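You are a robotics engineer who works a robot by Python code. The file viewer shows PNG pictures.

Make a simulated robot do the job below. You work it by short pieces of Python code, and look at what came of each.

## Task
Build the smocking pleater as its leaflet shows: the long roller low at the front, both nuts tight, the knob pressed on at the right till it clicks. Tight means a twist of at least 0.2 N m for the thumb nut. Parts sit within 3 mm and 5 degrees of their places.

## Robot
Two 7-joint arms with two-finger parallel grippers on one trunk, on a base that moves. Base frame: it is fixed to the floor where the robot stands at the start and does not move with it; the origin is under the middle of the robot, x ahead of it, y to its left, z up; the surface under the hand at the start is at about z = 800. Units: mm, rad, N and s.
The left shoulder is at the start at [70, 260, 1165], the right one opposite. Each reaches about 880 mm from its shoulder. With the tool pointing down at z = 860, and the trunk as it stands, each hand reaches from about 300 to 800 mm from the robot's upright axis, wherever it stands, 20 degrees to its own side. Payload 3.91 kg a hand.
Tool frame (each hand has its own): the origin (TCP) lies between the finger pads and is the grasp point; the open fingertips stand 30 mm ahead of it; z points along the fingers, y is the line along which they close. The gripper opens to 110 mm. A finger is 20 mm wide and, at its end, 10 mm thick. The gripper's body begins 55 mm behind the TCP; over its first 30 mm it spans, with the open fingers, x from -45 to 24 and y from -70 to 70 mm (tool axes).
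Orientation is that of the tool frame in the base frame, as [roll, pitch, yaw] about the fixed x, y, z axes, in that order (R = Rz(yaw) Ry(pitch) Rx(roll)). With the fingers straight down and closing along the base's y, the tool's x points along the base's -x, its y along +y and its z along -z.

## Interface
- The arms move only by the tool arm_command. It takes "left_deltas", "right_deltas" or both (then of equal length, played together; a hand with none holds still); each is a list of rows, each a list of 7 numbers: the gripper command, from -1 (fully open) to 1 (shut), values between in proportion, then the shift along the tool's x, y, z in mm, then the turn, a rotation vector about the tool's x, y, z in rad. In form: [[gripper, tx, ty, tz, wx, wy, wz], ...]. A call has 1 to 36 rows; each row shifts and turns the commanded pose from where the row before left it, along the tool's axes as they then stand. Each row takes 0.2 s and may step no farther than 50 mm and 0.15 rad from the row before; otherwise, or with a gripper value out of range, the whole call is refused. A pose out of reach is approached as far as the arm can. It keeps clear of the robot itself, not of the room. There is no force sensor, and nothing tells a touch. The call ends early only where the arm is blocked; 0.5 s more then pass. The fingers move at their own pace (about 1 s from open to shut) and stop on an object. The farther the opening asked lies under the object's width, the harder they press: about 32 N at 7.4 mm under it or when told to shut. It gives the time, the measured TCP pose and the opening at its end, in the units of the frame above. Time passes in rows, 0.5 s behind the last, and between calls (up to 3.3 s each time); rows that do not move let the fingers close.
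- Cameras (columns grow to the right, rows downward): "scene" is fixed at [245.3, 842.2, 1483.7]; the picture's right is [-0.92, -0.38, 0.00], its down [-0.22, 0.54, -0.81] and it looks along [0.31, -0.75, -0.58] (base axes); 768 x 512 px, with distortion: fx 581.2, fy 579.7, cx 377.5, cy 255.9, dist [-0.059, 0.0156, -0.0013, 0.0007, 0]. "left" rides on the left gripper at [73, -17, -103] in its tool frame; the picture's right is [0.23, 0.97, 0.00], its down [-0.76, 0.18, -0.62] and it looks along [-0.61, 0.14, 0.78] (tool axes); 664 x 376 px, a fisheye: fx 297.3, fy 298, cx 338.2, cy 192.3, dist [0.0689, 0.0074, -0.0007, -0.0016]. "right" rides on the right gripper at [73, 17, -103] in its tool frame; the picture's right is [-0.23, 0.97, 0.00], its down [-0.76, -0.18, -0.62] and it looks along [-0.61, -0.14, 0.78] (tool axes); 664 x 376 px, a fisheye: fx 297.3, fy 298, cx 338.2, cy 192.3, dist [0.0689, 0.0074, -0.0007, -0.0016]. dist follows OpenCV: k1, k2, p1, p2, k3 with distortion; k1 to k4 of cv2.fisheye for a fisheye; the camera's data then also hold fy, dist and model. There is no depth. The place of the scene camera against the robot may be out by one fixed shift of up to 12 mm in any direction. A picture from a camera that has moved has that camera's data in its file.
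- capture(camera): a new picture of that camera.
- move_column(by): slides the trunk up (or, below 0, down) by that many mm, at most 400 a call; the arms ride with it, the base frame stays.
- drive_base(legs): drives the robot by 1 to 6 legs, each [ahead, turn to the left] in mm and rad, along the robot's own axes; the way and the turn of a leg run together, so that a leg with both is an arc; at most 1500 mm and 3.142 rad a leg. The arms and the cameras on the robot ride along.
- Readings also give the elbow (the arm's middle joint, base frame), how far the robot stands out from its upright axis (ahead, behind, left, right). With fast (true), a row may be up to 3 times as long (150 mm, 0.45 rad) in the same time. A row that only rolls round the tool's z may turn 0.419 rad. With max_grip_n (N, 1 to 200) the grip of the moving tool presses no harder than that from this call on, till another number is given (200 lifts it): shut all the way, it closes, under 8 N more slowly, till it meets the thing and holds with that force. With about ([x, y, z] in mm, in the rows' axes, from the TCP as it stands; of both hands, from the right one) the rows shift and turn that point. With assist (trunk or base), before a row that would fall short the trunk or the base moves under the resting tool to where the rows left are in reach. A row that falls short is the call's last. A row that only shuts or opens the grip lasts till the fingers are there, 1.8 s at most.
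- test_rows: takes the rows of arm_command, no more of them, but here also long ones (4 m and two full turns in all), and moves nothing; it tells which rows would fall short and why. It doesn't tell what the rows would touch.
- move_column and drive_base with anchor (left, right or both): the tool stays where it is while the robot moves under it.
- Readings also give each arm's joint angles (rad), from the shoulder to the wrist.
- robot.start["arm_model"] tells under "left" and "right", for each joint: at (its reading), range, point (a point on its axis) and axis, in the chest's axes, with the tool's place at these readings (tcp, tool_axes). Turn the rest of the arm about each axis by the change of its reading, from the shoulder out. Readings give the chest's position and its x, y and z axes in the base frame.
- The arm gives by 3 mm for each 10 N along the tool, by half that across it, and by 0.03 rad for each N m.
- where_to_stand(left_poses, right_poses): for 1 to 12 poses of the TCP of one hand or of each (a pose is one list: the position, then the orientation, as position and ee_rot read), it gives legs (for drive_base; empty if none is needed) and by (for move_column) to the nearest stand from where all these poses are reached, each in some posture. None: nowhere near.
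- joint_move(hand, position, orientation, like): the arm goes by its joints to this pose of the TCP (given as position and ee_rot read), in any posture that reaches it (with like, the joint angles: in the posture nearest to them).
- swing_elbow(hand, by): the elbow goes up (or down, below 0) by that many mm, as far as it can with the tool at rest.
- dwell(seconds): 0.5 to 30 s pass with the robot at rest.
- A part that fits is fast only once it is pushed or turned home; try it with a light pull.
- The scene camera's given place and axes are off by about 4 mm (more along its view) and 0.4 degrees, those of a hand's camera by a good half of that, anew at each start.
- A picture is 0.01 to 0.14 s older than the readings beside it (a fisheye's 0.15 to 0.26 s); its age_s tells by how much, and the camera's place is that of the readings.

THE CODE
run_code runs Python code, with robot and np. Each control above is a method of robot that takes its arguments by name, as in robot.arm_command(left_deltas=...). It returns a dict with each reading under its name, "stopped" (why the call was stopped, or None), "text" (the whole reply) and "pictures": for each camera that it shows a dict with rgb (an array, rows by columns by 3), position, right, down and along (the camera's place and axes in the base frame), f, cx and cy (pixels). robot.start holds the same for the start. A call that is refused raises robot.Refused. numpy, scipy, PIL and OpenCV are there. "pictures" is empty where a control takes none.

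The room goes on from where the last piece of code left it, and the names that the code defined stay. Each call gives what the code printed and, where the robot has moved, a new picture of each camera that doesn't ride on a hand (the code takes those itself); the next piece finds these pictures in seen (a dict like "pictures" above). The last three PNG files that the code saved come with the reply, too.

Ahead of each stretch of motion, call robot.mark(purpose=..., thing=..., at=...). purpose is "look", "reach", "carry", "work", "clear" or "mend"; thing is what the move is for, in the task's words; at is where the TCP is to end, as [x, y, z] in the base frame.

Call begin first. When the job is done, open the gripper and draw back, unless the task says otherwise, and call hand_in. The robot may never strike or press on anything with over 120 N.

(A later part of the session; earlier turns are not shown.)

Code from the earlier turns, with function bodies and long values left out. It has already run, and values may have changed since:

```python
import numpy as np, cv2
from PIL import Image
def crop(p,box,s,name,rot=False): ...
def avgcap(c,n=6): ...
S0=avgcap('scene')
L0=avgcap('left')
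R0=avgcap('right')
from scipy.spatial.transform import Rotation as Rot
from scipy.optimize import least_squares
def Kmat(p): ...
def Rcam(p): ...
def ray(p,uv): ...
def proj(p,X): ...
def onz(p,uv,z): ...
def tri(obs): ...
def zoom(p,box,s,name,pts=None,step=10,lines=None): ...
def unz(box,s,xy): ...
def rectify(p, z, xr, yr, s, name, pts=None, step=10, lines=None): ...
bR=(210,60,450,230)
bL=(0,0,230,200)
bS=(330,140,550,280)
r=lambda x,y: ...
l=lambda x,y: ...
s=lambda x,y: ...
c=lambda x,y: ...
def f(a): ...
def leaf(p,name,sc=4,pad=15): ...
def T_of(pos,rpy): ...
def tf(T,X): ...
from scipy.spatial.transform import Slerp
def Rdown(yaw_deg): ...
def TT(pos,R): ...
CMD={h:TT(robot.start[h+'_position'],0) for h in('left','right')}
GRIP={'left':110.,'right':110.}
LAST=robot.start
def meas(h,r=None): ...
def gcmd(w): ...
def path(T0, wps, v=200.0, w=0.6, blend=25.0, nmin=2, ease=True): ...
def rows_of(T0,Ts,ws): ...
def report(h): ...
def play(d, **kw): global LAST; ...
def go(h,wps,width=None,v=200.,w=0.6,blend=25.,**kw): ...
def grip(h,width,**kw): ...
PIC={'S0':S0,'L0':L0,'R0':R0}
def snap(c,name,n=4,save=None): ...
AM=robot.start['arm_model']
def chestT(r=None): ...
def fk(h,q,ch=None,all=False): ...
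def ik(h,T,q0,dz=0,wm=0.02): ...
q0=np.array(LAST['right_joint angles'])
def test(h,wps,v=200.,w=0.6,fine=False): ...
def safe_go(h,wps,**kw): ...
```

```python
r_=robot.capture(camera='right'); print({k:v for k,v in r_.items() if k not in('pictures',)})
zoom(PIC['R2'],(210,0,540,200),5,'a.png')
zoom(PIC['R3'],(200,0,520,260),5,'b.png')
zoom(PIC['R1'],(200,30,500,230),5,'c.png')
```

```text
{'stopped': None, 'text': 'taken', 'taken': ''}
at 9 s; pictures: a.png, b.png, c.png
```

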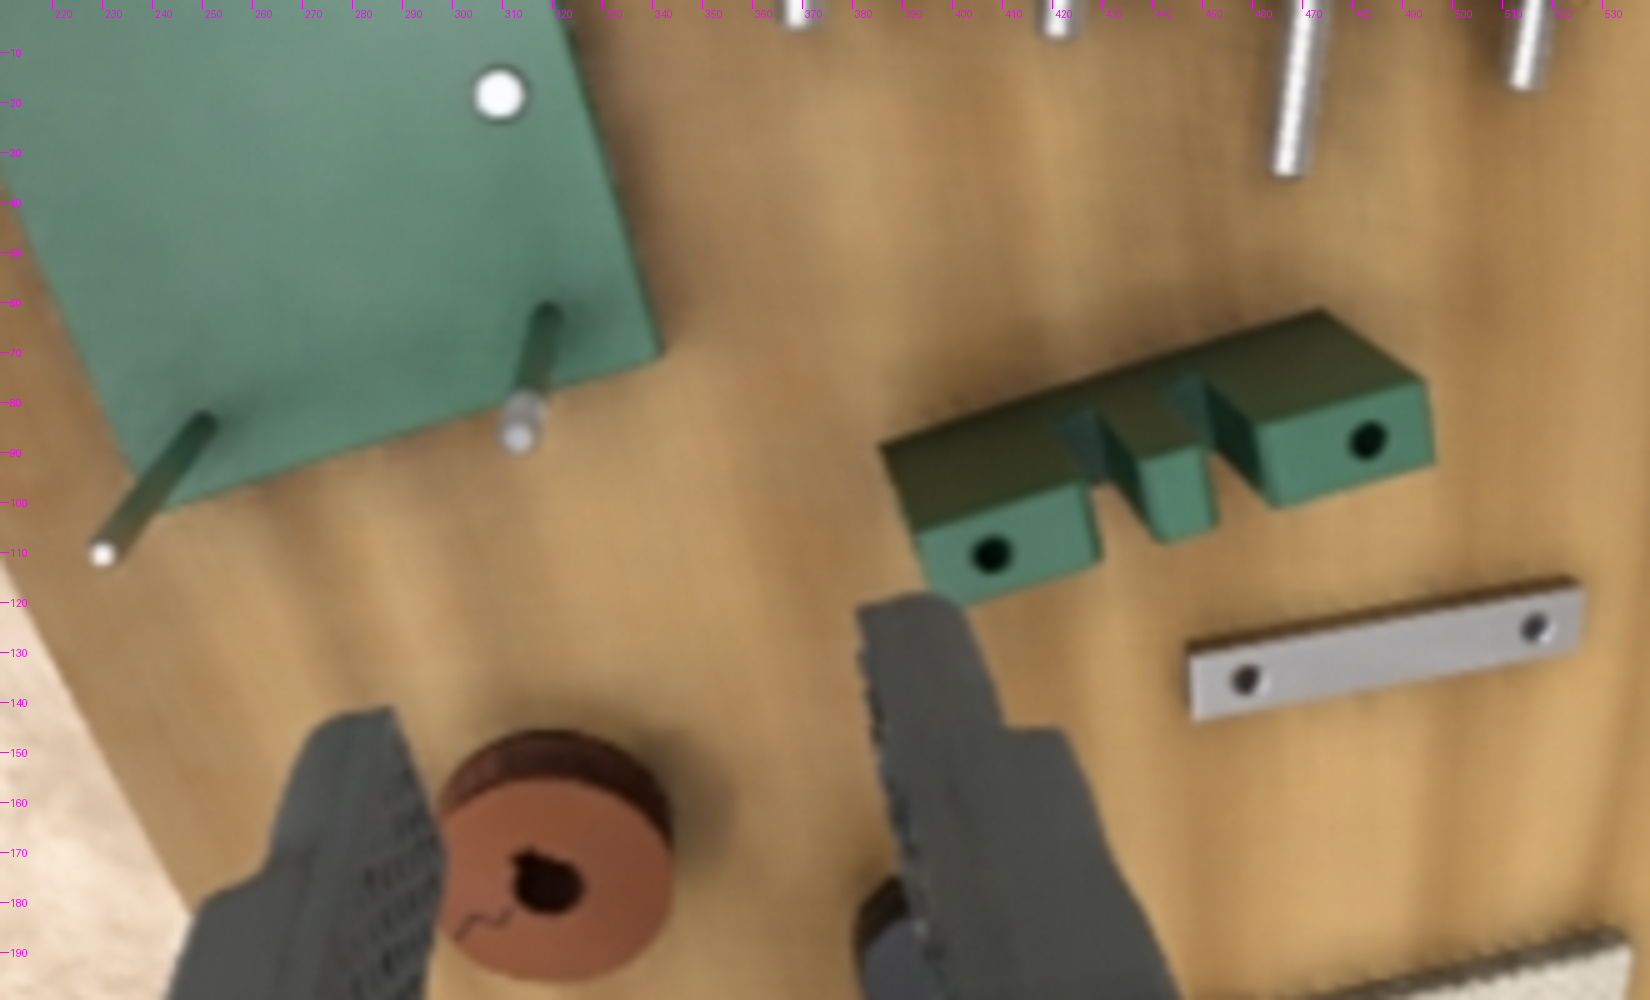

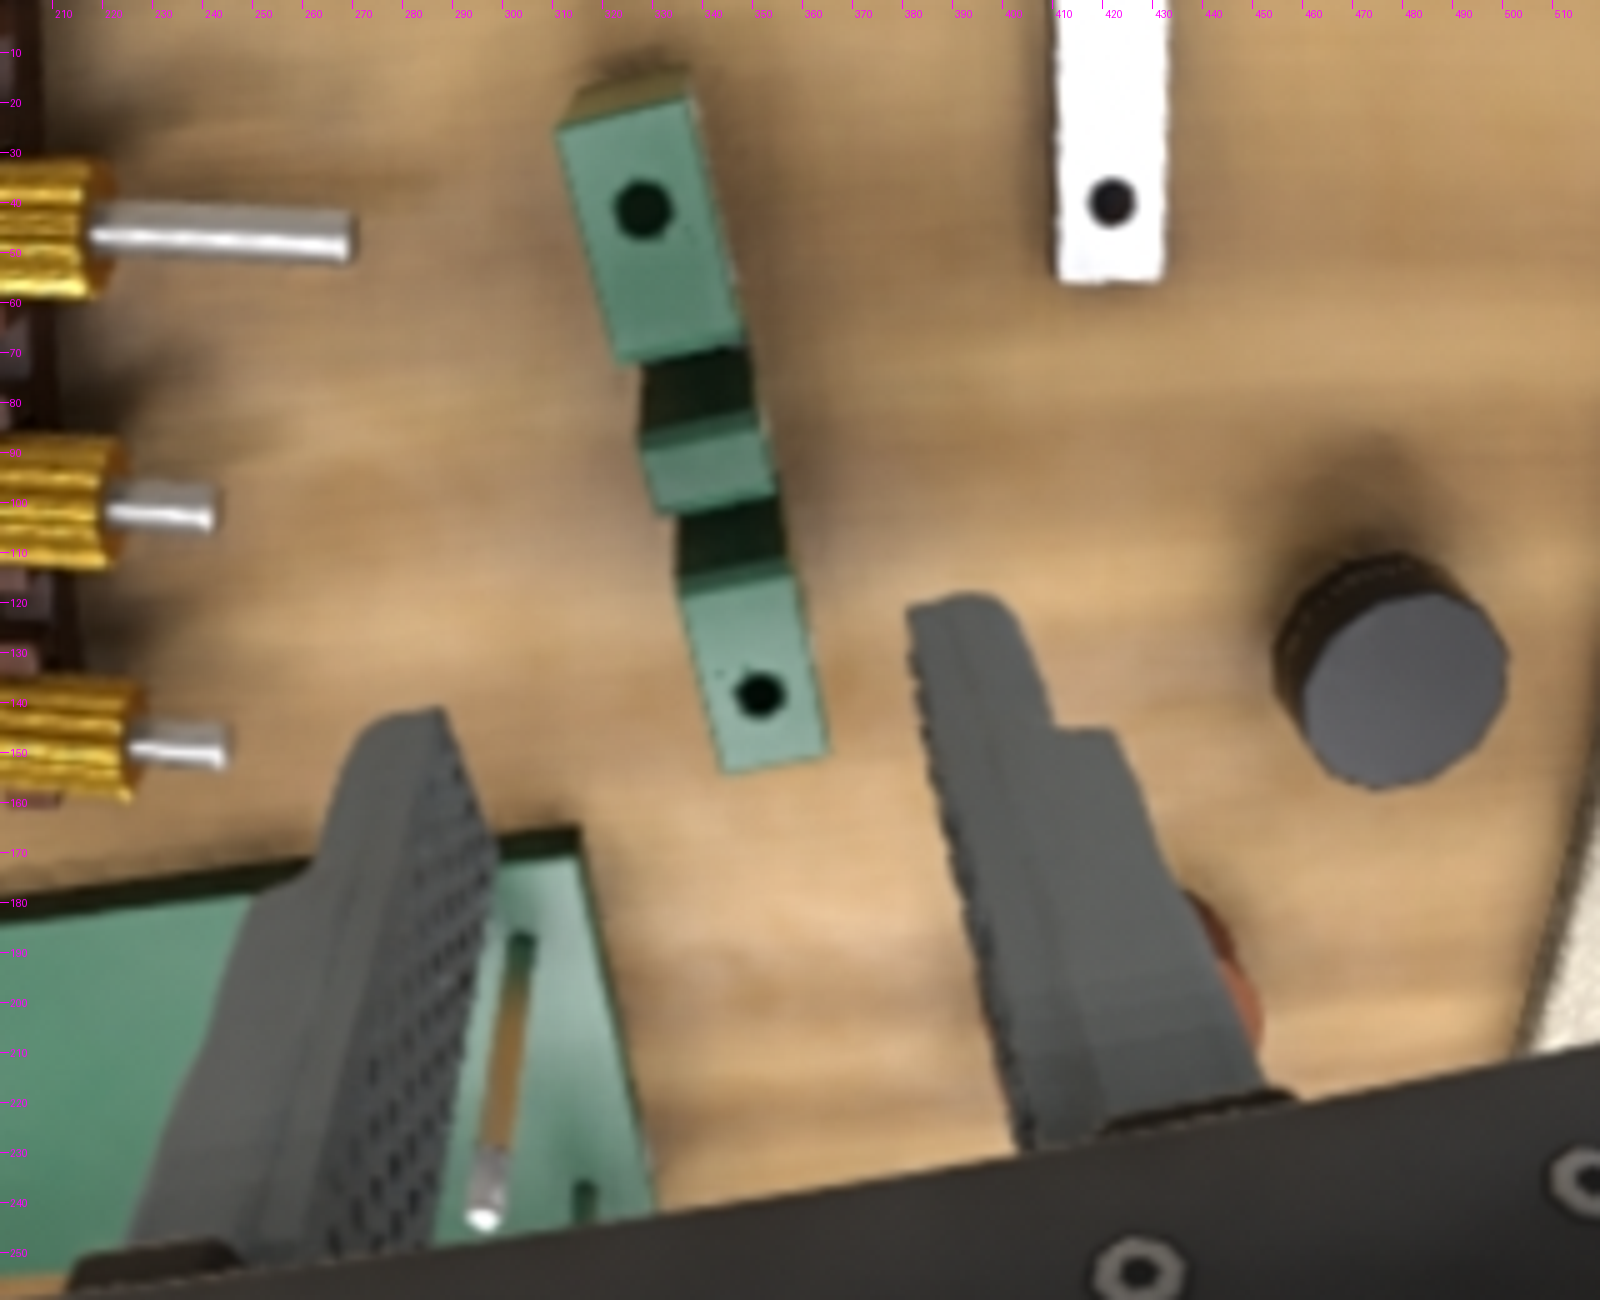

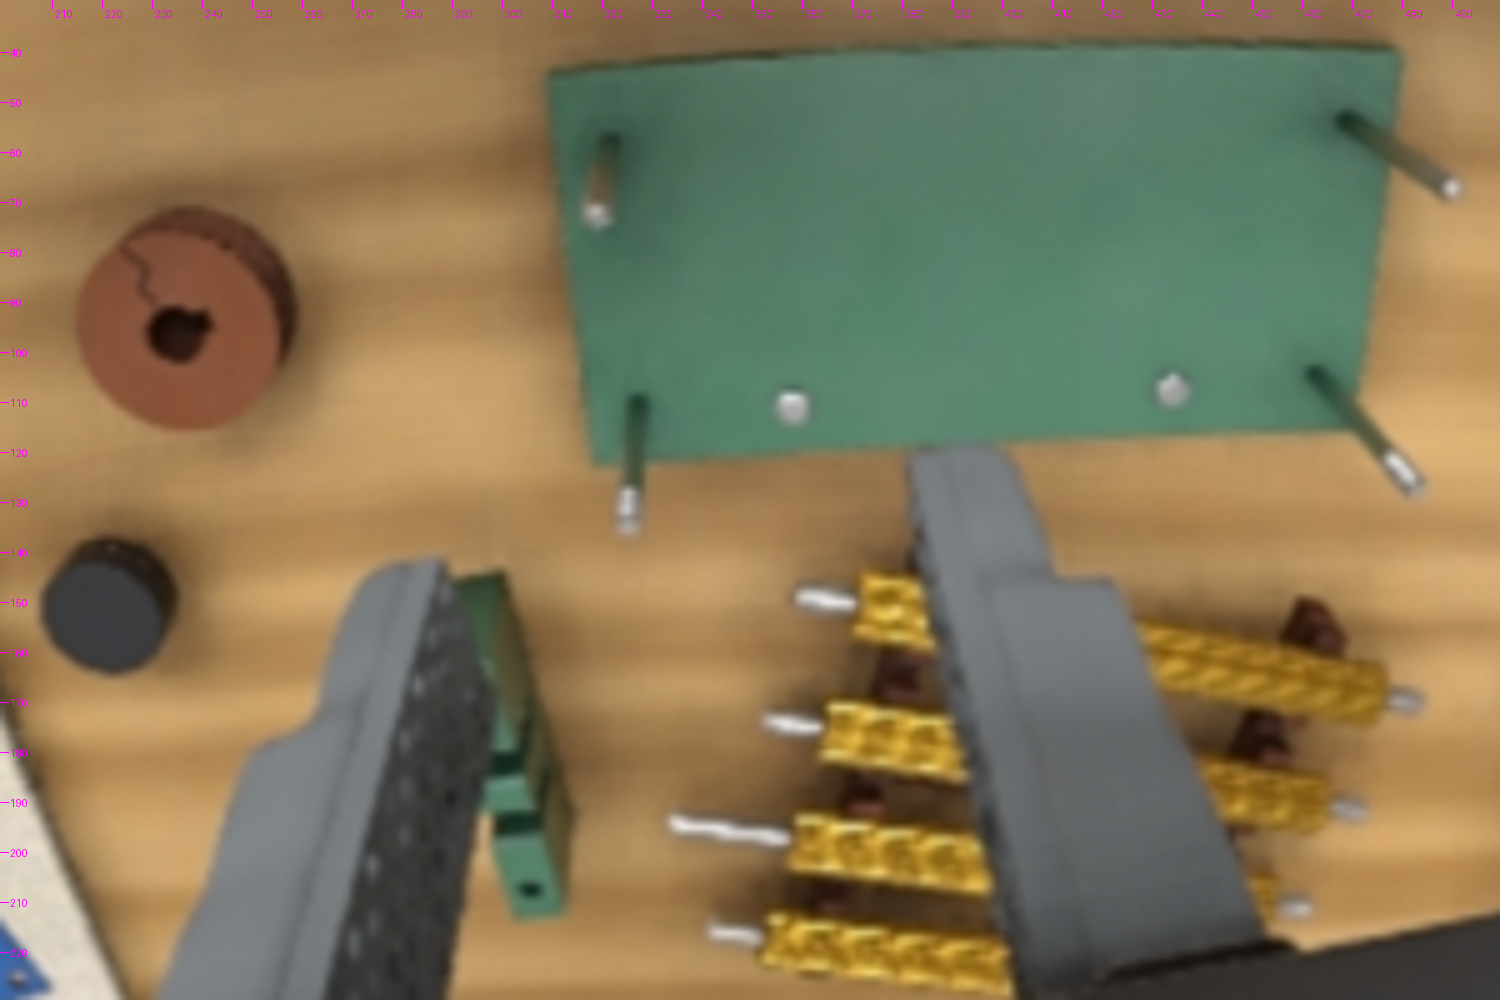

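```python
OBS=[] # (pic, name, uv)
def add(pic,box,s,d):
    for k,xy in d.items():
        OBS[:]=[o for o in OBS if not(o[0]==pic and o[1]==k)]
        OBS.append((pic,k,unz(box,s,xy)))
add('R0',bR,6,dict(pFR=(580,232),pBR=(595,492),pFL=(1322,230),pBL=(1288,484),sR=(755,390),sL=(1100,388),cAF=(450,640),cAB=(497,819),kAF=(313,717),kAB=(341,873),pul=(203,296),bBR=(574,434),bBL=(1276,431),r1R=(750,562),r2R=(720,676),r3R=(630,767),r4R=(657,874),r1L=(1345,688),r2L=(1294,788),r3L=(1245,881),r4L=(1200,966),bFR=(550,95),bFL=(1318,99)))
add('L0',bL,6,dict(pFR=(361,218),pBR=(344,519),pFL=(1087,463),sR=(653,482),sL=(997,604),cAF=(302,648),cAB=(345,865),kAF=(266,694),kAB=(287,877),pul=(188,194),bBR=(491,468),knob=(88,443),r1R=(620,672),r2R=(590,790),r3R=(510,863),r4R=(546,995),bFR=(511,73),bFL=(1283,329)))
add('S0',bS,6,dict(pFR=(1080,302),pFL=(848,522),pBL=(665,440),sR=(833,431),sL=(699,553),cAF=(811,208),cAB=(647,170),kAB=(604,158),pul=(1105,273),r1R=(720,367),r2R=(640,323),r3R=(600,266),r4R=(487,243),r1L=(328,548),r2L=(248,497),r3L=(170,453),r4L=(98,408),bBL=(588,617),bFL=(860,712),bFR=(1114,444)))
add('R2',(210,0),5,dict(pFR=(102,554),pBR=(518,437),sR=(500,94),cAF=(992,554),cAB=(1368,440),kAF=(1249,680),kAB=(1537,628),pul=(550,887),bBR=(665,356),bFR=(160,515),r1R=(798,28),r2R=(1060,38),r3R=(1290,176),r4R=(1526,89)))
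add('R3',(200,0),5,dict(pBR=(484,1219),cAB=(643,209),cAF=(760,695),kAF=(1112,202),knob=(1406,690),bBR=(580,856),r3R=(353,237),r2R=(216,507),r1R=(228,745)))
add('R1',(200,30),5,dict(pFR=(597,215),pBR=(628,524),pFL=(1452,188),pBL=(1415,487),sR=(793,407),sL=(1173,389),cAB=(530,889),pul=(177,335),knob=(103,617),bBR=(592,466),bBL=(1357,430),r1R=(796,597),r2R=(764,721),r3R=(669,823),r4R=(708,932),r1L=(1421,703),r2L=(1366,811),r4L=(1311,909),bFR=(548,75),bFL=(1402,55)))
CAL={'left':np.zeros(6),'right':np.zeros(6),'scene':np.zeros(6)}
DP={}
def corr(p,c,dp=None):
    q=dict(p); R=Rcam(p); pos=p['position']+R@c[:3]; R=R@Rot.from_rotvec(c[3:]).as_matrix()
    if dp is not None: pos=pos+dp[:3]; R=Rot.from_rotvec(dp[3:]).as_matrix()@R
    q['position']=pos; q['right'],q['down'],q['along']=R.T; return q
def cp(name,usedp=True):
    p=PIC[name]; return corr(p,CAL[p.get('hand','scene')],DP.get(name) if usedp else None)
PT={}
def BA(sp=0.15,sr=0.0005,verbose=True,extra=None):
    names=sorted({o[1] for o in OBS}); names=[n for n in names if sum(o[1]==n for o in OBS)>1]
    pics=sorted({o[0] for o in OBS}); hp=[p for p in pics if 'hand' in PIC[p]]
    for n in names:
        if n not in PT: PT[n]=tri([(cp(o[0]),o[2]) for o in OBS if o[1]==n])[0]
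    G={p:([names.index(o[1]) for o in OBS if o[0]==p and o[1] in names],np.array([o[2] for o in OBS if o[0]==p and o[1] in names])) for p in pics}
    pics=[p for p in pics if len(G[p][0])]
    sig=np.array([0.9 if n[0]=='r' else 0.4 for n in names])
    cams=['left','right','scene']
    x0=np.r_[np.concatenate([CAL[c] for c in cams]),np.concatenate([DP.get(p,np.zeros(6)) for p in hp]),np.concatenate([PT[n] for n in names])]
    def un(x):
        return {c:x[6*i:6*i+6] for i,c in enumerate(cams)},{p:x[18+6*i:24+6*i] for i,p in enumerate(hp)},x[18+6*len(hp):].reshape(-1,3)
    def f(x):
        C,D,X=un(x); out=[]
        for p in pics:
            q=corr(PIC[p],C[PIC[p].get('hand','scene')],D.get(p)); i,uv=G[p]
            out.append(((proj(q,X[i])-uv)/sig[i][:,None]).ravel())
        for c in cams: out.append(C[c]/(np.r_[[2.]*3,[.004]*3] if c!='scene' else np.r_[[8.]*3,[.007]*3]))
        for p in hp: out.append(D[p]/np.r_[[sp]*3,[sr]*3])
        if extra: out.append(extra(C,dict(zip(names,X))))
        return np.concatenate(out)
    s=least_squares(f,x0,loss='soft_l1',x_scale='jac',f_scale=1.5)
    C,D,X=un(s.x); CAL.update(C); DP.update(D); PT.update(dict(zip(names,X)))
    sd=np.sqrt(np.diag(np.linalg.inv(s.jac.T@s.jac))); Cs,Ds,Xs=un(sd)
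    if verbose:
        print('cost',s.cost,'n',len(s.fun)-len(x0))
        for c in cams: print(c,C[c][:3],C[c][3:]*1e3,'sd',Cs[c][:3],Cs[c][3:]*1e3)
        for p in pics:
            i,uv=G[p]; e=proj(cp(p),X[i])-uv
            print(p,'rms',np.sqrt((e**2).mean()).round(2),[(names[j],ee.round(1)) for j,ee in zip(i,e) if np.abs(ee).max()>1.0],(D[p][:3].round(2),(D[p][3:]*1e3).round(1)) if p in D else '')
        if verbose>1:
            for n,x,d in zip(names,X,Xs): print(n,x.round(1),d.round(1))
BA(verbose=2)
def da(a,b):
    d=PT[b]-PT[a]; print(a,b,np.linalg.norm(d[:2]).round(2),np.degrees(np.arctan2(d[1],d[0])).round(2),d[2].round(1))
for a,b in(('pFR','pBR'),('pFL','pBL'),('pFR','pFL'),('pBR','pBL'),('cAF','cAB'),('kAF','kAB'),('bFR','bFL'),('bFR','bBR'),('sR','sL')): da(a,b)
```

```text
cost 71.3674482429523 n 136
left [2.404 0.591 2.063] [-1.216  4.831 -1.503] sd [1.394 1.424 1.781] [2.747 2.926 2.371]
right [ 0.933 -0.442 -2.637] [-2.516  0.24  -6.374] sd [0.522 1.258 1.561] [1.72  1.726 2.375]
scene [ 6.531 10.044 -1.474] [ 2.552  1.253 -3.788] sd [4.446 4.582 4.824] [3.362 3.379 3.845]
L0 rms 0.18 [] (array([ 0.01,  0.01, -0.01]), array([ 0. , -0. ,  0.1]))
R0 rms 0.97 [('r4L', array([ 6. , -1.4]))] (array([ 0.04, -0.08, -0.02]), array([-0.3, -0. , -0.2]))
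R1 rms 2.59 [('r4L', array([-1.3, 16.2]))] (array([0.04, 0.05, 0.09]), array([ 0.1, -0.5,  0.3]))
R2 rms 0.29 [] (array([-0.06,  0.15, -0.01]), array([ 0.4,  0.1, -0.1]))
R3 rms 0.27 [] (array([-0.03, -0.13, -0.05]), array([-0.3, -0. ,  0.1]))
S0 rms 0.34 [] 
bBL [515.8 -95.7 810.9] [0.9 0.7 2.4]
bBR [ 472.7 -298.6  811.4] [0.3 0.3 2.1]
bFL [416.1 -76.  811.6] [0.8 0.7 2.4]
bFR [ 373.  -277.3  811.1] [0.4 0.5 2.1]
cAB [ 578.8 -352.1  847. ] [0.4 0.4 2.1]
cAF [ 511.3 -344.2  847.4] [0.3 0.3 2. ]
kAB [ 619.2 -430.2  807.9] [1.  1.4 2.7]
kAF [ 552.8 -413.5  808.5] [0.5 0.5 2.2]
knob [ 467.9 -442.7  825.4] [0.6 0.6 2.2]
pBL [ 495.6 -106.8  878.8] [0.9 0.7 2.3]
pBR [ 458.1 -281.6  880.1] [0.3 0.3 2. ]
pFL [429.4 -92.3 872.4] [0.7 0.6 2.2]
pFR [ 392.1 -267.4  873.2] [0.4 0.3 2. ]
pul [ 400.5 -384.8  821.9] [0.4 0.6 2.2]
r1L [604.8 -82.1 823.6] [1.7 1.3 2.9]
r1R [ 519.6 -256.   822.8] [0.6 0.6 2.2]
r2L [ 642.2 -100.3  824.2] [1.9 1.3 2.9]
r2R [ 557.2 -274.9  822.9] [0.6 0.6 2.2]
r3L [ 680.6 -118.3  823.8] [2.3 1.9 3.3]
r3R [ 585.8 -311.8  823.1] [0.6 0.6 2.3]
r4L [ 710.4 -124.4  830.6] [2.7 2.4 3.5]
r4R [ 633.  -313.6  821.6] [1.5 1.2 3. ]
sL [ 491.2 -146.2  812.5] [0.7 0.6 2.3]
sR [ 470.6 -243.8  812.7] [0.4 0.4 2.1]
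pFR pBR 67.58 -12.16 6.9
pFL pBL 67.71 -12.33 6.5
pFR pFL 178.98 77.96 -0.8
pBR pBL 178.78 77.92 -1.2
cAF cAB 67.86 -6.67 -0.4
kAF kAB 68.44 -14.12 -0.5
bFR bFL 205.83 77.93 0.5
bFR bBR 101.93 -12.1 0.3
sR sL 99.67 78.11 -0.2
at 9 s; pictures: none, as the robot has not moved
```

```python
OBS[:]=[(o[0],'r3L',o[2]) if (o[0]=='R1' and o[1]=='r4L') else o for o in OBS]
BA(verbose=1)
def nomT(h):
    sg=1 if h=='right' else -1
    az=np.arctan2(17,73); til=np.arcsin(0.6233)
    right=np.array([-sg*np.sin(az),np.cos(az),0]); hd=np.array([-np.cos(az),-sg*np.sin(az),0])
    along=hd*np.sin(til)+np.array([0,0,1.])*np.cos(til); down=np.cross(along,right)
    return TT([73,17*sg,-103],np.array([right,down,along]).T)
print(nomT('right'))
def toolT(name):
    p=PIC[name]; return TT(p['position'],Rcam(p))@np.linalg.inv(nomT(p['hand']))
for n in ['R0','R1','R2','R3','L0','L1']:
    T=toolT(n); print(n,T[:3,3],'vs M',T[:3,3]-PIC[n]['M'][:3,3],Rot.from_matrix(T[:3,:3]@PIC[n]['M'][:3,:3].T).as_rotvec()*1e3,'vs C',T[:3,3]-PIC[n]['C'][:3,3],Rot.from_matrix(T[:3,:3]@PIC[n]['C'][:3,:3].T).as_rotvec()*1e3)
def intool(name):
    p=PIC[name]; h=p['hand']; N=nomT(h); q=dict(p); q['position']=N[:3,3]; q['right'],q['down'],q['along']=N[:3,:3].T
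    return corr(q,CAL[h])
def fingerlines(name):
    q=intool(name); w=PIC[name]['w']/2
    return [proj(q,[[10,sg*w,z] for z in np.linspace(-30,30,8)]+[[-10,sg*w,z] for z in np.linspace(30,-30,8)]) for sg in(1,-1)]
def mosaic(items,name):
    ims=[]
    for it in items:
        zoom(it[0],it[1],it[2],'_t.png',**(it[3] if len(it)>3 else {})); ims.append(Image.open('_t.png').copy())
    import os; os.remove('_t.png')
    Wd=sum(i.width for i in ims); out=Image.new('RGB',(Wd,max(i.height for i in ims))); x=0
    for i in ims: out.paste(i,(x,0)); x+=i.width
    out.save(name)
mosaic([(R0,(205,135,265,205),12,dict(lines=fingerlines('R0'))),(R0,(425,95,485,165),12,dict(lines=fingerlines('R0')))],'a.png')
mosaic([(PIC['R3'],(255,125,315,195),12,dict(lines=fingerlines('R3'))),(PIC['R3'],(365,105,425,175),12,dict(lines=fingerlines('R3')))],'b.png')
mosaic([(L0,(185,90,245,160),12,dict(lines=fingerlines('L0'))),(L0,(415,135,475,205),12,dict(lines=fingerlines('L0')))],'c.png')
```

```text
cost 36.42868920370524 n 136
left [2.411 0.557 2.058] [-1.265  4.854 -1.474] sd [1.394 1.421 1.779] [2.746 2.926 2.368]
right [ 0.955 -0.449 -2.593] [-2.452  0.17  -6.392] sd [0.523 1.255 1.555] [1.716 1.73  2.372]
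scene [ 6.808  9.781 -2.345] [ 2.352  0.879 -3.207] sd [4.448 4.563 4.831] [3.351 3.367 3.766]
L0 rms 0.18 [] (array([ 0.01,  0.01, -0.01]), array([ 0. , -0. ,  0.1]))
R0 rms 0.33 [] (array([ 0.05, -0.08, -0.02]), array([-0.3, -0. , -0.3]))
R1 rms 0.26 [] (array([0.04, 0.05, 0.09]), array([ 0.1, -0.4,  0.3]))
R2 rms 0.29 [] (array([-0.06,  0.15, -0.01]), array([ 0.4,  0.1, -0.1]))
R3 rms 0.27 [] (array([-0.03, -0.13, -0.05]), array([-0.3, -0. ,  0.1]))
S0 rms 0.32 [] 
[[  -0.227   -0.762   -0.607   73.   ]
 [   0.974   -0.177   -0.141   17.   ]
 [   0.      -0.623    0.782 -103.   ]
 [   0.       0.       0.       1.   ]]
R0 [ 327.392 -206.381 1174.013] vs M [ 0.892  0.819 -0.787] [-0.358  0.073  0.396] vs C [ 0.892  0.819 -0.787] [ 3.234 -0.928 -0.195]
R1 [ 390.334 -247.446 1064.501] vs M [ 0.634  0.154 -0.799] [ 0.155  2.245 -1.311] vs C [-14.666  10.554  24.501] [ 1.482 -1.854  4.911]
R2 [ 468.891 -298.733  974.686] vs M [ 1.591  1.567 -0.414] [-2.026  1.732 -1.086] vs C [-1.109  1.267 -0.314] [ 1.024  1.524 -2.085]
R3 [ 535.73  -342.08   925.727] vs M [ 0.93   0.42  -0.773] [-1.333  0.208 -1.152] vs C [0.73  0.92  0.727] [0.61  2.998 3.017]
L0 [ 377.901   76.175 1087.255] vs M [-1.199 -0.225  1.155] [-3.072  0.638  0.164] vs C [-1.199 -0.225  1.155] [-1.48   1.641  1.754]
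L1 [ 378.086   76.278 1087.045] vs M [-1.314 -0.222  1.045] [-3.008  0.788  0.113] vs C [-1.014 -0.122  0.945] [-1.416  1.791  1.703]
at 9 s; pictures: a.png, b.png, c.png
```

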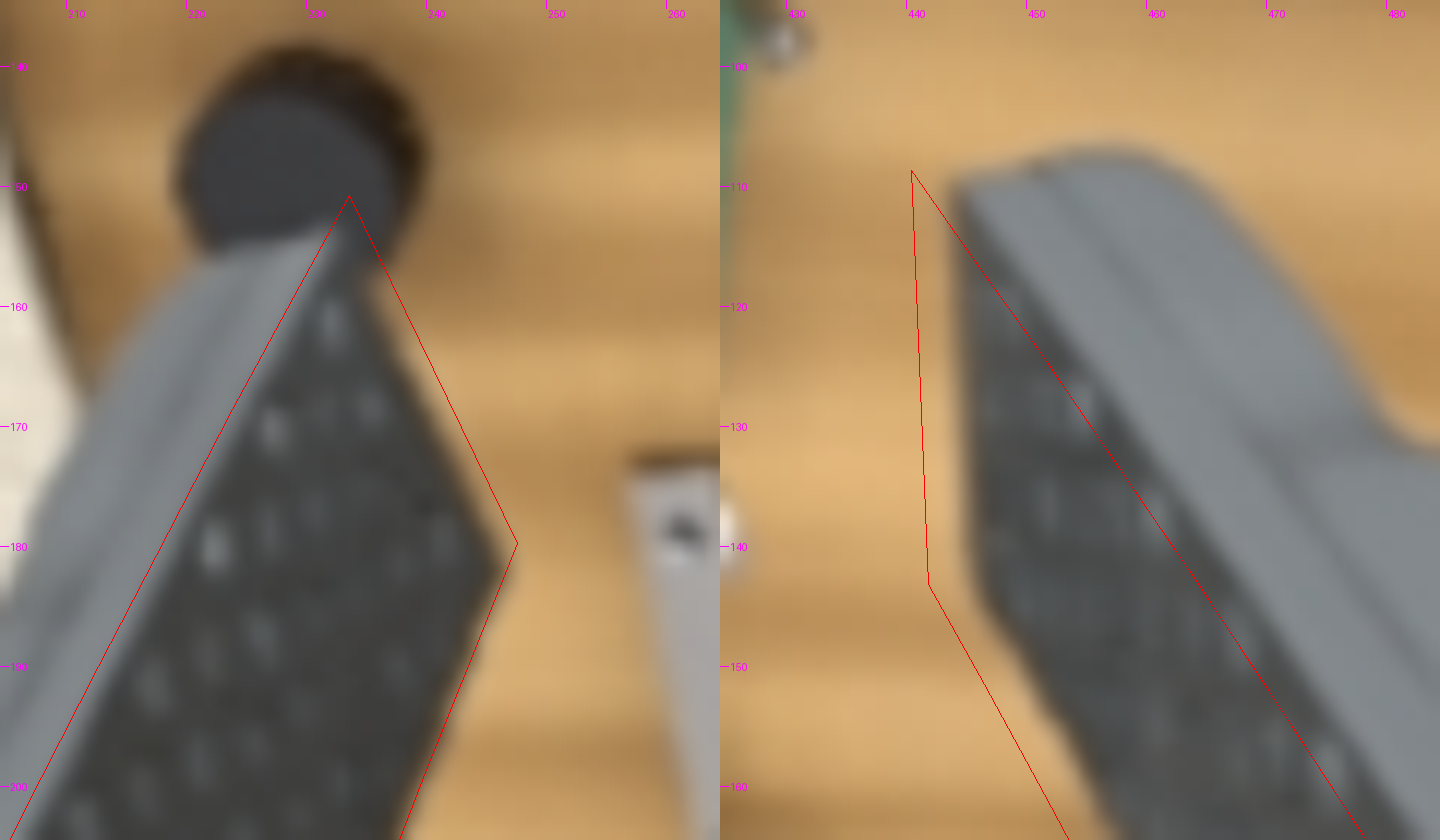

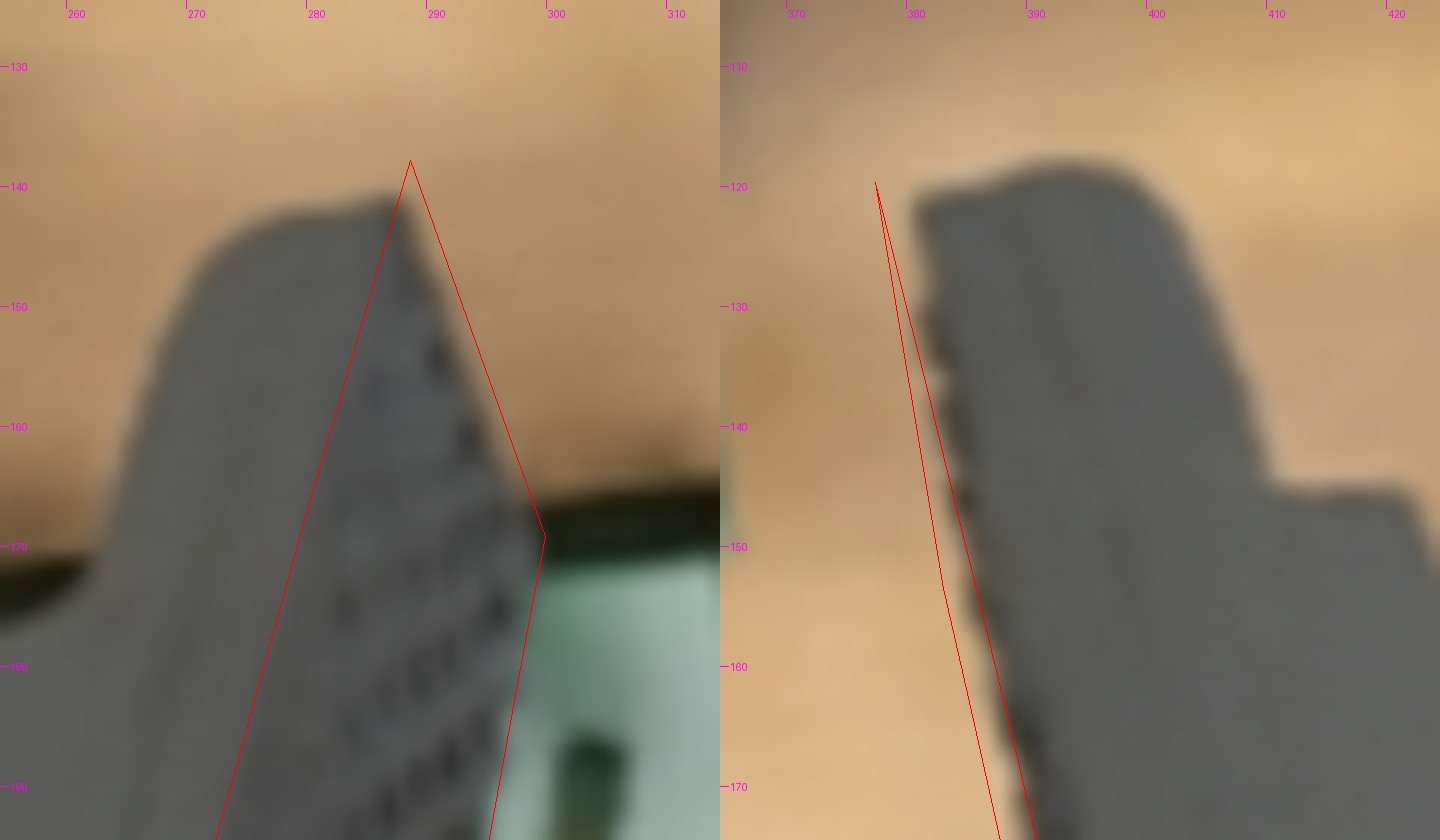

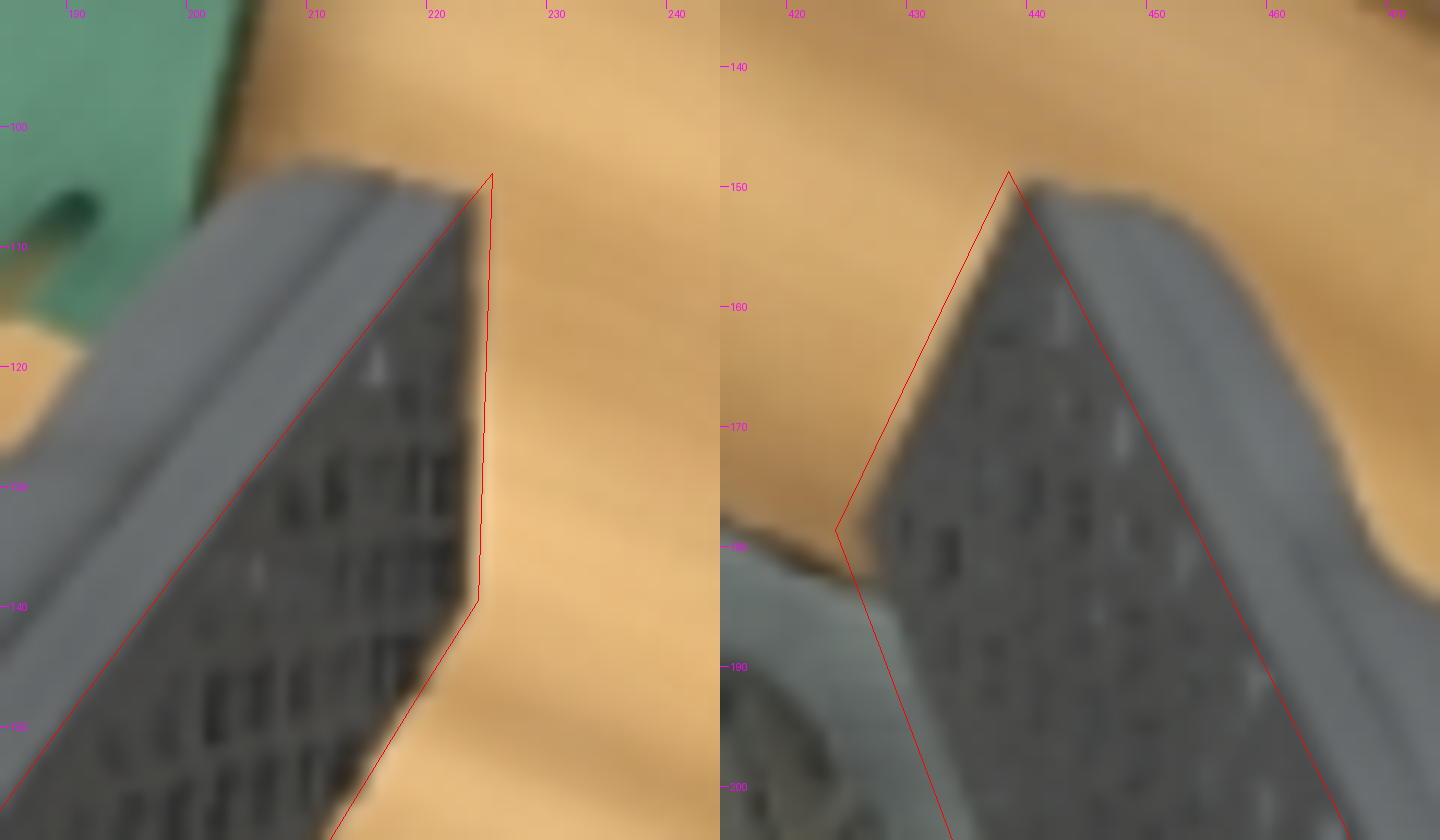

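```python
FO=[('right',110,-1,1,unz((205,135),12,(339,224))),('right',110,-1,-1,unz((205,135),12,(506,570))),
('right',110,1,1,unz((425,95),12,(227,184))),('right',110,1,-1,unz((425,95),12,(253,590))),
('right',46,-1,1,unz((255,125),12,(402,195))),('right',46,1,1,unz((365,105),12,(193,198))),
('left',110.1,-1,1,unz((185,90),12,(476,196))),('left',110.1,-1,-1,unz((185,90),12,(468,598))),
('left',110.1,1,1,unz((415,135),12,(307,181))),('left',110.1,1,-1,unz((415,135),12,(140,525)))]
def toolcam(h,c):
    N=nomT(h); q=dict(R0); q['position']=N[:3,3]; q['right'],q['down'],q['along']=N[:3,:3].T
    return corr(q,c)
# nuisance point 'zfing' = (half width, pad offset, tip z)
def BA(sp=0.15,sr=0.0005,verbose=True):
    global FG
    names=sorted({o[1] for o in OBS}); names=[n for n in names if sum(o[1]==n for o in OBS)>1]
    pics=sorted({o[0] for o in OBS}); hp=[p for p in pics if 'hand' in PIC[p]]
    for n in names:
        if n not in PT: PT[n]=tri([(cp(o[0]),o[2]) for o in OBS if o[1]==n])[0]
    G={p:([names.index(o[1]) for o in OBS if o[0]==p and o[1] in names],np.array([o[2] for o in OBS if o[0]==p and o[1] in names])) for p in pics}
    pics=[p for p in pics if len(G[p][0])]
    sig=np.array([0.9 if n[0]=='r' else 0.4 for n in names])
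    cams=['left','right','scene']
    x0=np.r_[np.concatenate([CAL[c] for c in cams]),np.concatenate([DP.get(p,np.zeros(6)) for p in hp]),np.concatenate([PT[n] for n in names]),FG]
    def un(x):
        return {c:x[6*i:6*i+6] for i,c in enumerate(cams)},{p:x[18+6*i:24+6*i] for i,p in enumerate(hp)},x[18+6*len(hp):-3].reshape(-1,3),x[-3:]
    def fres(C,g):
        tc={h:toolcam(h,C[h]) for h in('left','right')}
        return np.array([proj(tc[h],[sx*g[0],sy*(w/2+g[1]),g[2]])[0]-uv for h,w,sy,sx,uv in FO])
    def f(x):
        C,D,X,g=un(x); out=[]
        for p in pics:
            q=corr(PIC[p],C[PIC[p].get('hand','scene')],D.get(p)); i,uv=G[p]
            out.append(((proj(q,X[i])-uv)/sig[i][:,None]).ravel())
        for c in cams: out.append(C[c]/(np.r_[[2.]*3,[.004]*3] if c!='scene' else np.r_[[8.]*3,[.007]*3]))
        for p in hp: out.append(D[p]/np.r_[[sp]*3,[sr]*3])
        out.append(fres(C,g).ravel()/0.5); out.append((g-[10,0,29.7])/[.5,.4,.6])
        return np.concatenate(out)
    s=least_squares(f,x0,loss='soft_l1',x_scale='jac',f_scale=1.5)
    C,D,X,FG=un(s.x); CAL.update(C); DP.update(D); PT.update(dict(zip(names,X)))
    sd=np.sqrt(np.diag(np.linalg.inv(s.jac.T@s.jac))); Cs,Ds,Xs,_=un(sd)
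    if verbose:
        print('cost',s.cost,'n',len(s.fun)-len(x0),'finger',FG,np.abs(fres(C,FG)).max())
        for c in cams: print(c,C[c][:3],C[c][3:]*1e3,'sd',Cs[c][:3],Cs[c][3:]*1e3)
        for p in pics:
            i,uv=G[p]; e=proj(cp(p),X[i])-uv
            print(p,'rms',np.sqrt((e**2).mean()).round(2),[(names[j],ee.round(1)) for j,ee in zip(i,e) if np.abs(ee).max()>1.0],(D[p][:3].round(2),(D[p][3:]*1e3).round(1)) if p in D else '')
        if verbose>1:
            for n,x,d in zip(names,X,Xs): print(n,x.round(1),d.round(1))
FG=np.array([10,0,29.7])
BA(verbose=2)
for a,b in(('pFR','pBR'),('pFL','pBL'),('pFR','pFL'),('pBR','pBL'),('cAF','cAB'),('kAF','kAB')): da(a,b)
# cheek shape from R2
q=cp('R2'); zc=(PT['cAF'][2]+PT['cAB'][2])/2
cA=(PT['cAF']+PT['cAB'])/2; ua=PT['cAB']-PT['cAF']; ua[2]=0; ua/=np.linalg.norm(ua); va=np.cross([0,0,1.],ua)
for nm,xy in dict(c1=(915,534),c2=(1424,380),c3=(1436,463),s1=(1079,484),s2=(1146,462),s3=(1197,448),s4=(1268,425)).items():
    X=onz(q,unz((210,0),5,xy),zc)-cA; print(nm,(X@ua).round(1),(X@va).round(1))
def onplane(p,uv,P,n):
    d=ray(p,uv); t=((P-p['position'])@n)/(d@n); return (p['position']+d*t[:,None]).squeeze()
for nm,xy in dict(b1=(876,445),b2=(1322,308),sb1=(1050,424),sb2=(1093,409),sb3=(1160,388),sb4=(1199,374)).items():
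    X=onplane(q,unz((210,0),5,xy),cA+va*7.5,va); print(nm,((X-cA)@ua).round(1),X[2].round(1))
```

```text
cost 45.097750566092046 n 156 finger [ 9.666  0.646 29.598] 0.7865606862972214
left [1.858 0.231 1.926] [-3.461  6.154  1.515] sd [0.281 0.522 0.767] [2.428 1.457 1.233]
right [ 0.217 -1.186 -1.311] [-2.158  1.404 -3.823] sd [0.252 0.426 0.776] [1.432 1.119 1.467]
scene [ 5.799  9.285 -1.775] [ 1.392  1.426 -1.451] sd [4.002 3.831 4.388] [3.108 3.15  3.383]
L0 rms 0.2 [] (array([ 0.02,  0.02, -0.01]), array([ 0. , -0. ,  0.1]))
R0 rms 0.33 [] (array([ 0.06, -0.09, -0.01]), array([-0.4, -0.1, -0.3]))
R1 rms 0.28 [] (array([0.04, 0.1 , 0.09]), array([ 0.3, -0.4,  0.4]))
R2 rms 0.29 [] (array([-0.01,  0.2 , -0.03]), array([0.7, 0. , 0.1]))
R3 rms 0.3 [] (array([-0.11, -0.29, -0.03]), array([-0.5,  0.1,  0.2]))
S0 rms 0.31 [] 
bBL [516.1 -95.7 809.8] [0.7 0.6 1.3]
bBR [ 472.6 -298.5  810. ] [0.3 0.3 1. ]
bFL [416.5 -75.8 810.4] [0.5 0.5 1.2]
bFR [ 373.  -277.1  809.5] [0.4 0.4 1. ]
cAB [ 578.6 -352.   845.8] [0.3 0.4 0.9]
cAF [ 511.2 -344.   846.1] [0.3 0.3 0.9]
kAB [ 619.1 -430.5  806.4] [1.  1.4 1.8]
kAF [ 552.6 -413.4  807.1] [0.4 0.5 1.1]
knob [ 467.5 -442.4  824. ] [0.5 0.5 1.1]
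pBL [ 495.8 -106.9  877.7] [0.8 0.5 1.3]
pBR [ 458.1 -281.5  878.7] [0.3 0.3 0.8]
pFL [429.7 -92.4 871.2] [0.5 0.4 1. ]
pFR [ 392.  -267.2  871.8] [0.3 0.3 0.9]
pul [ 400.3 -384.6  820.3] [0.4 0.6 1.1]
r1L [605.2 -82.2 822.5] [1.6 1.2 2.1]
r1R [ 519.6 -256.   821.4] [0.5 0.5 1.2]
r2L [ 642.6 -100.5  823.1] [1.8 1.2 2.2]
r2R [ 557.2 -275.   821.6] [0.5 0.5 1.2]
r3L [ 681.1 -119.2  821.9] [2.  1.2 2.2]
r3R [ 585.6 -311.8  821.8] [0.5 0.5 1.3]
r4L [ 718.1 -137.1  822.8] [2.4 1.9 2.7]
r4R [ 633.  -313.8  820.3] [1.4 1.1 2.3]
sL [ 491.5 -146.2  811.3] [0.6 0.5 1.2]
sR [ 470.7 -243.7  811.4] [0.3 0.3 1. ]
pFR pBR 67.58 -12.19 6.9
pFL pBL 67.71 -12.42 6.5
pFR pFL 178.88 77.84 -0.6
pBR pBL 178.6 77.8 -1.0
cAF cAB 67.85 -6.74 -0.3
kAF kAB 68.7 -14.39 -0.8
c1 -45.5 7.8
c2 45.3 7.7
c3 45.7 -7.8
s1 -16.9 7.4
s2 -5.0 7.6
s3 3.9 7.4
s4 16.7 7.7
b1 -46.0 799.3
b2 45.7 799.5
sb1 -14.8 816.8
sb2 -6.3 816.0
sb3 6.8 815.8
sb4 14.8 814.7
at 9 s; pictures: none, as the robot has not moved
```

```python
def actual(h):
    p=robot.capture(camera=h)['pictures'][h]
    return TT(p['position'],Rcam(p))@np.linalg.inv(nomT(h))
def yaw_of(T): return np.degrees(np.arctan2(-T[1,0],-T[0,0]))
def show(h):
    A=actual(h); C=CMD[h]
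    print(h,'actual',A[:3,3].round(2),'yaw',yaw_of(A).round(2),'err',(A[:3,3]-C[:3,3]).round(2),(Rot.from_matrix(A[:3,:3]@C[:3,:3].T).as_rotvec()*1e3).round(1)); return A
def sync(h):
    A=show(h); CMD[h]=A; return A
def snap(c,name,n=4,save=None):
    p=avgcap(c,n); PIC[name]=p
    if c!='scene':
        p['hand']=c; p['M']=meas(c); p['C']=CMD[c].copy(); p['w']=LAST[c+'_gripper_width']; p['T']=toolT(name)
    if save: zoom(p,(0,0,p['rgb'].shape[1],p['rgb'].shape[0]),2,save,step=50)
    return p
A=show('right')
CMD['right']=TT(CMD['right'][:3,3]+[0.5,0.5,0],Rot.from_rotvec([.0005,.0022,0]).as_matrix()@CMD['right'][:3,:3])
robot.mark(purpose='reach',thing='right side cheek',at=[544.9,-348,838])
safe_go('right',[TT([544.9,-348,890],-186.74),TT([544.9,-348,838],-186.74)],v=120,blend=15)
show('right'); snap('right','R4',save='a.png')
grip('right',0)
show('right'); snap('right','R5',save='b.png')
```

```text
right actual [ 535.73 -342.08  925.73] yaw 173.17 err [0.73 0.92 0.73] [0.6 3.  3. ]
TEST every row is in reach
right t 10.2 pos [ 543.5 -348.   840.5] err [-1.4  0.   2.5] rot [ 0.002  0.003 -0.   ] w 46.0 q [1.728, 0.702, -2.089, 1.613, -1.152, 0.106, -0.552] stop None
right actual [ 544.47 -347.55  840.18] yaw 173.28 err [-0.43  0.45  2.18] [-1.8  3.1  0.3]
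right t 11.0 pos [ 543.2 -347.7  840.3] err [-1.7  0.3  2.3] rot [ 0.005 -0.005  0.004] w 0.0 q [1.751, 0.7, -2.122, 1.627, -1.122, 0.112, -0.539] stop None
right actual [ 544.32 -345.84  840.45] yaw 173.27 err [-0.58  2.16  2.45] [ 4.1 -5.1  0.2]
at 11 s; pictures: scene, a.png, b.png
```

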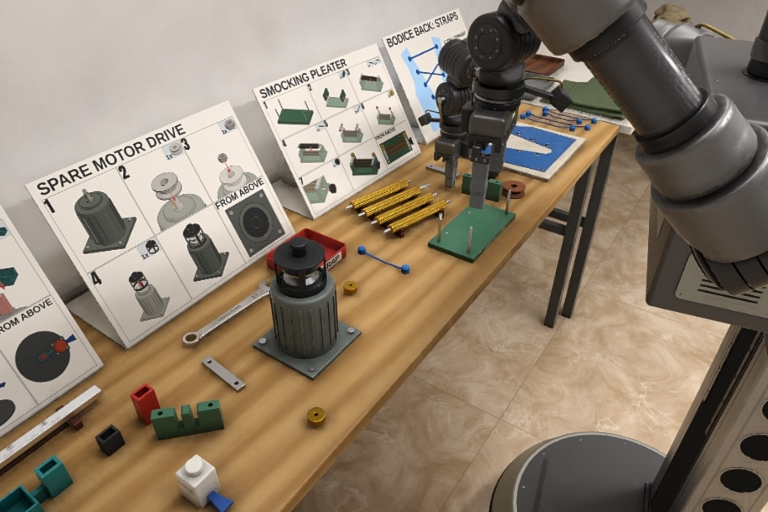

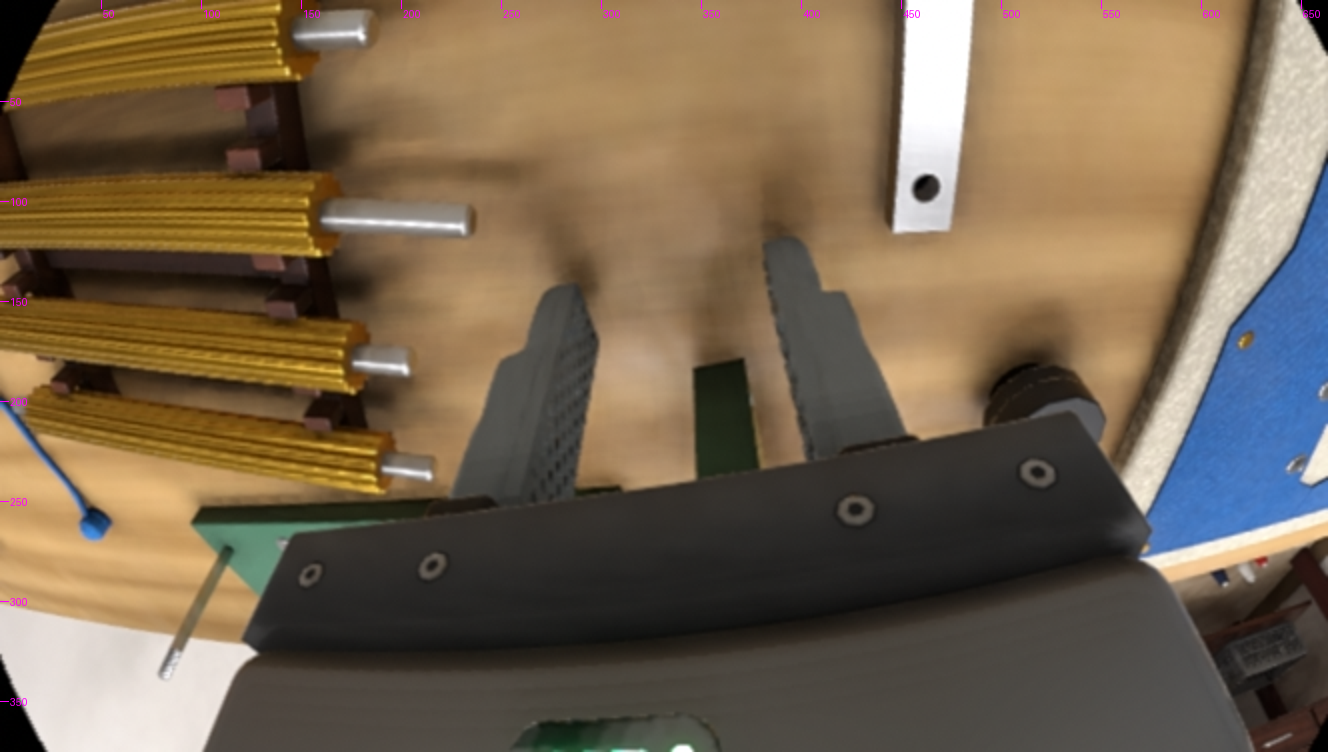

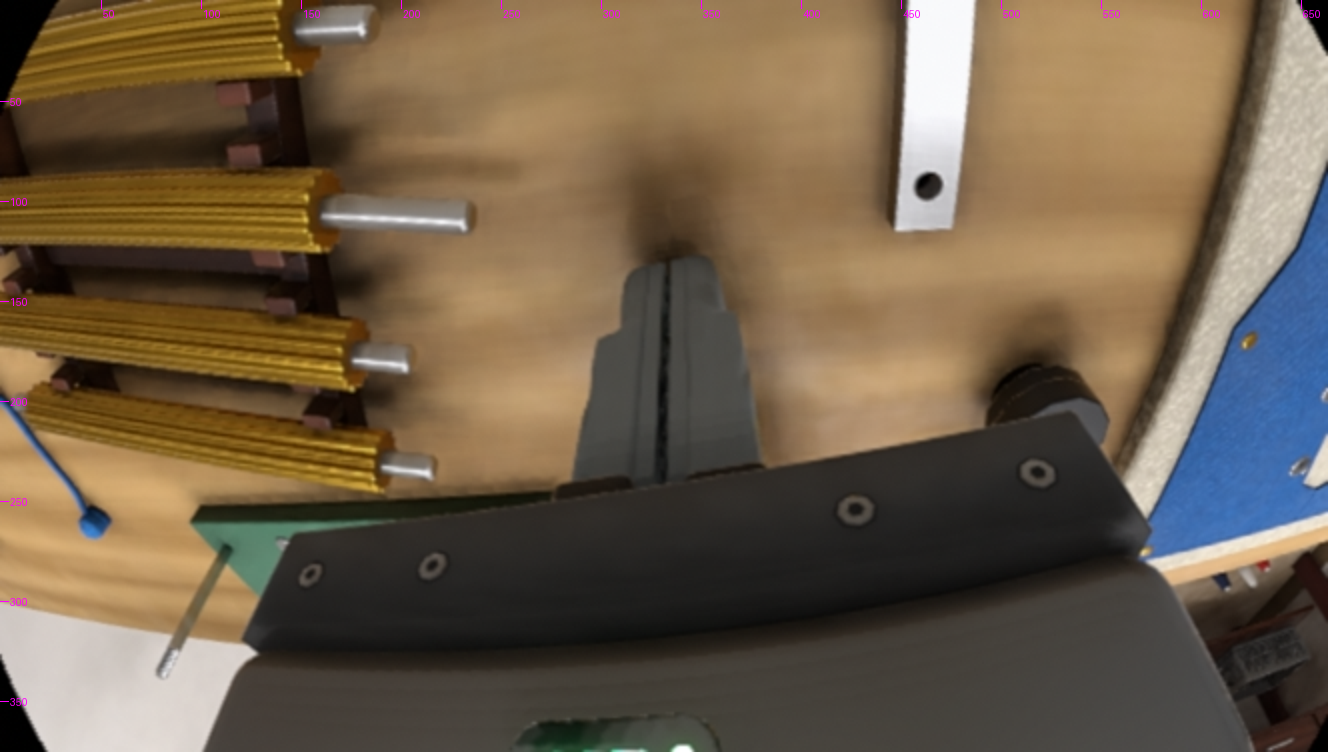

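```python
snap('scene','S1'); snap('left','L2')
zoom(PIC['S1'],(410,130,550,250),9,'a.png')
zoom(PIC['L2'],(0,0,160,170),7,'b.png')
zoom(PIC['R4'],(280,110,440,260),7,'c.png')
```

```text
at 11 s; pictures: a.png, b.png, c.png
```

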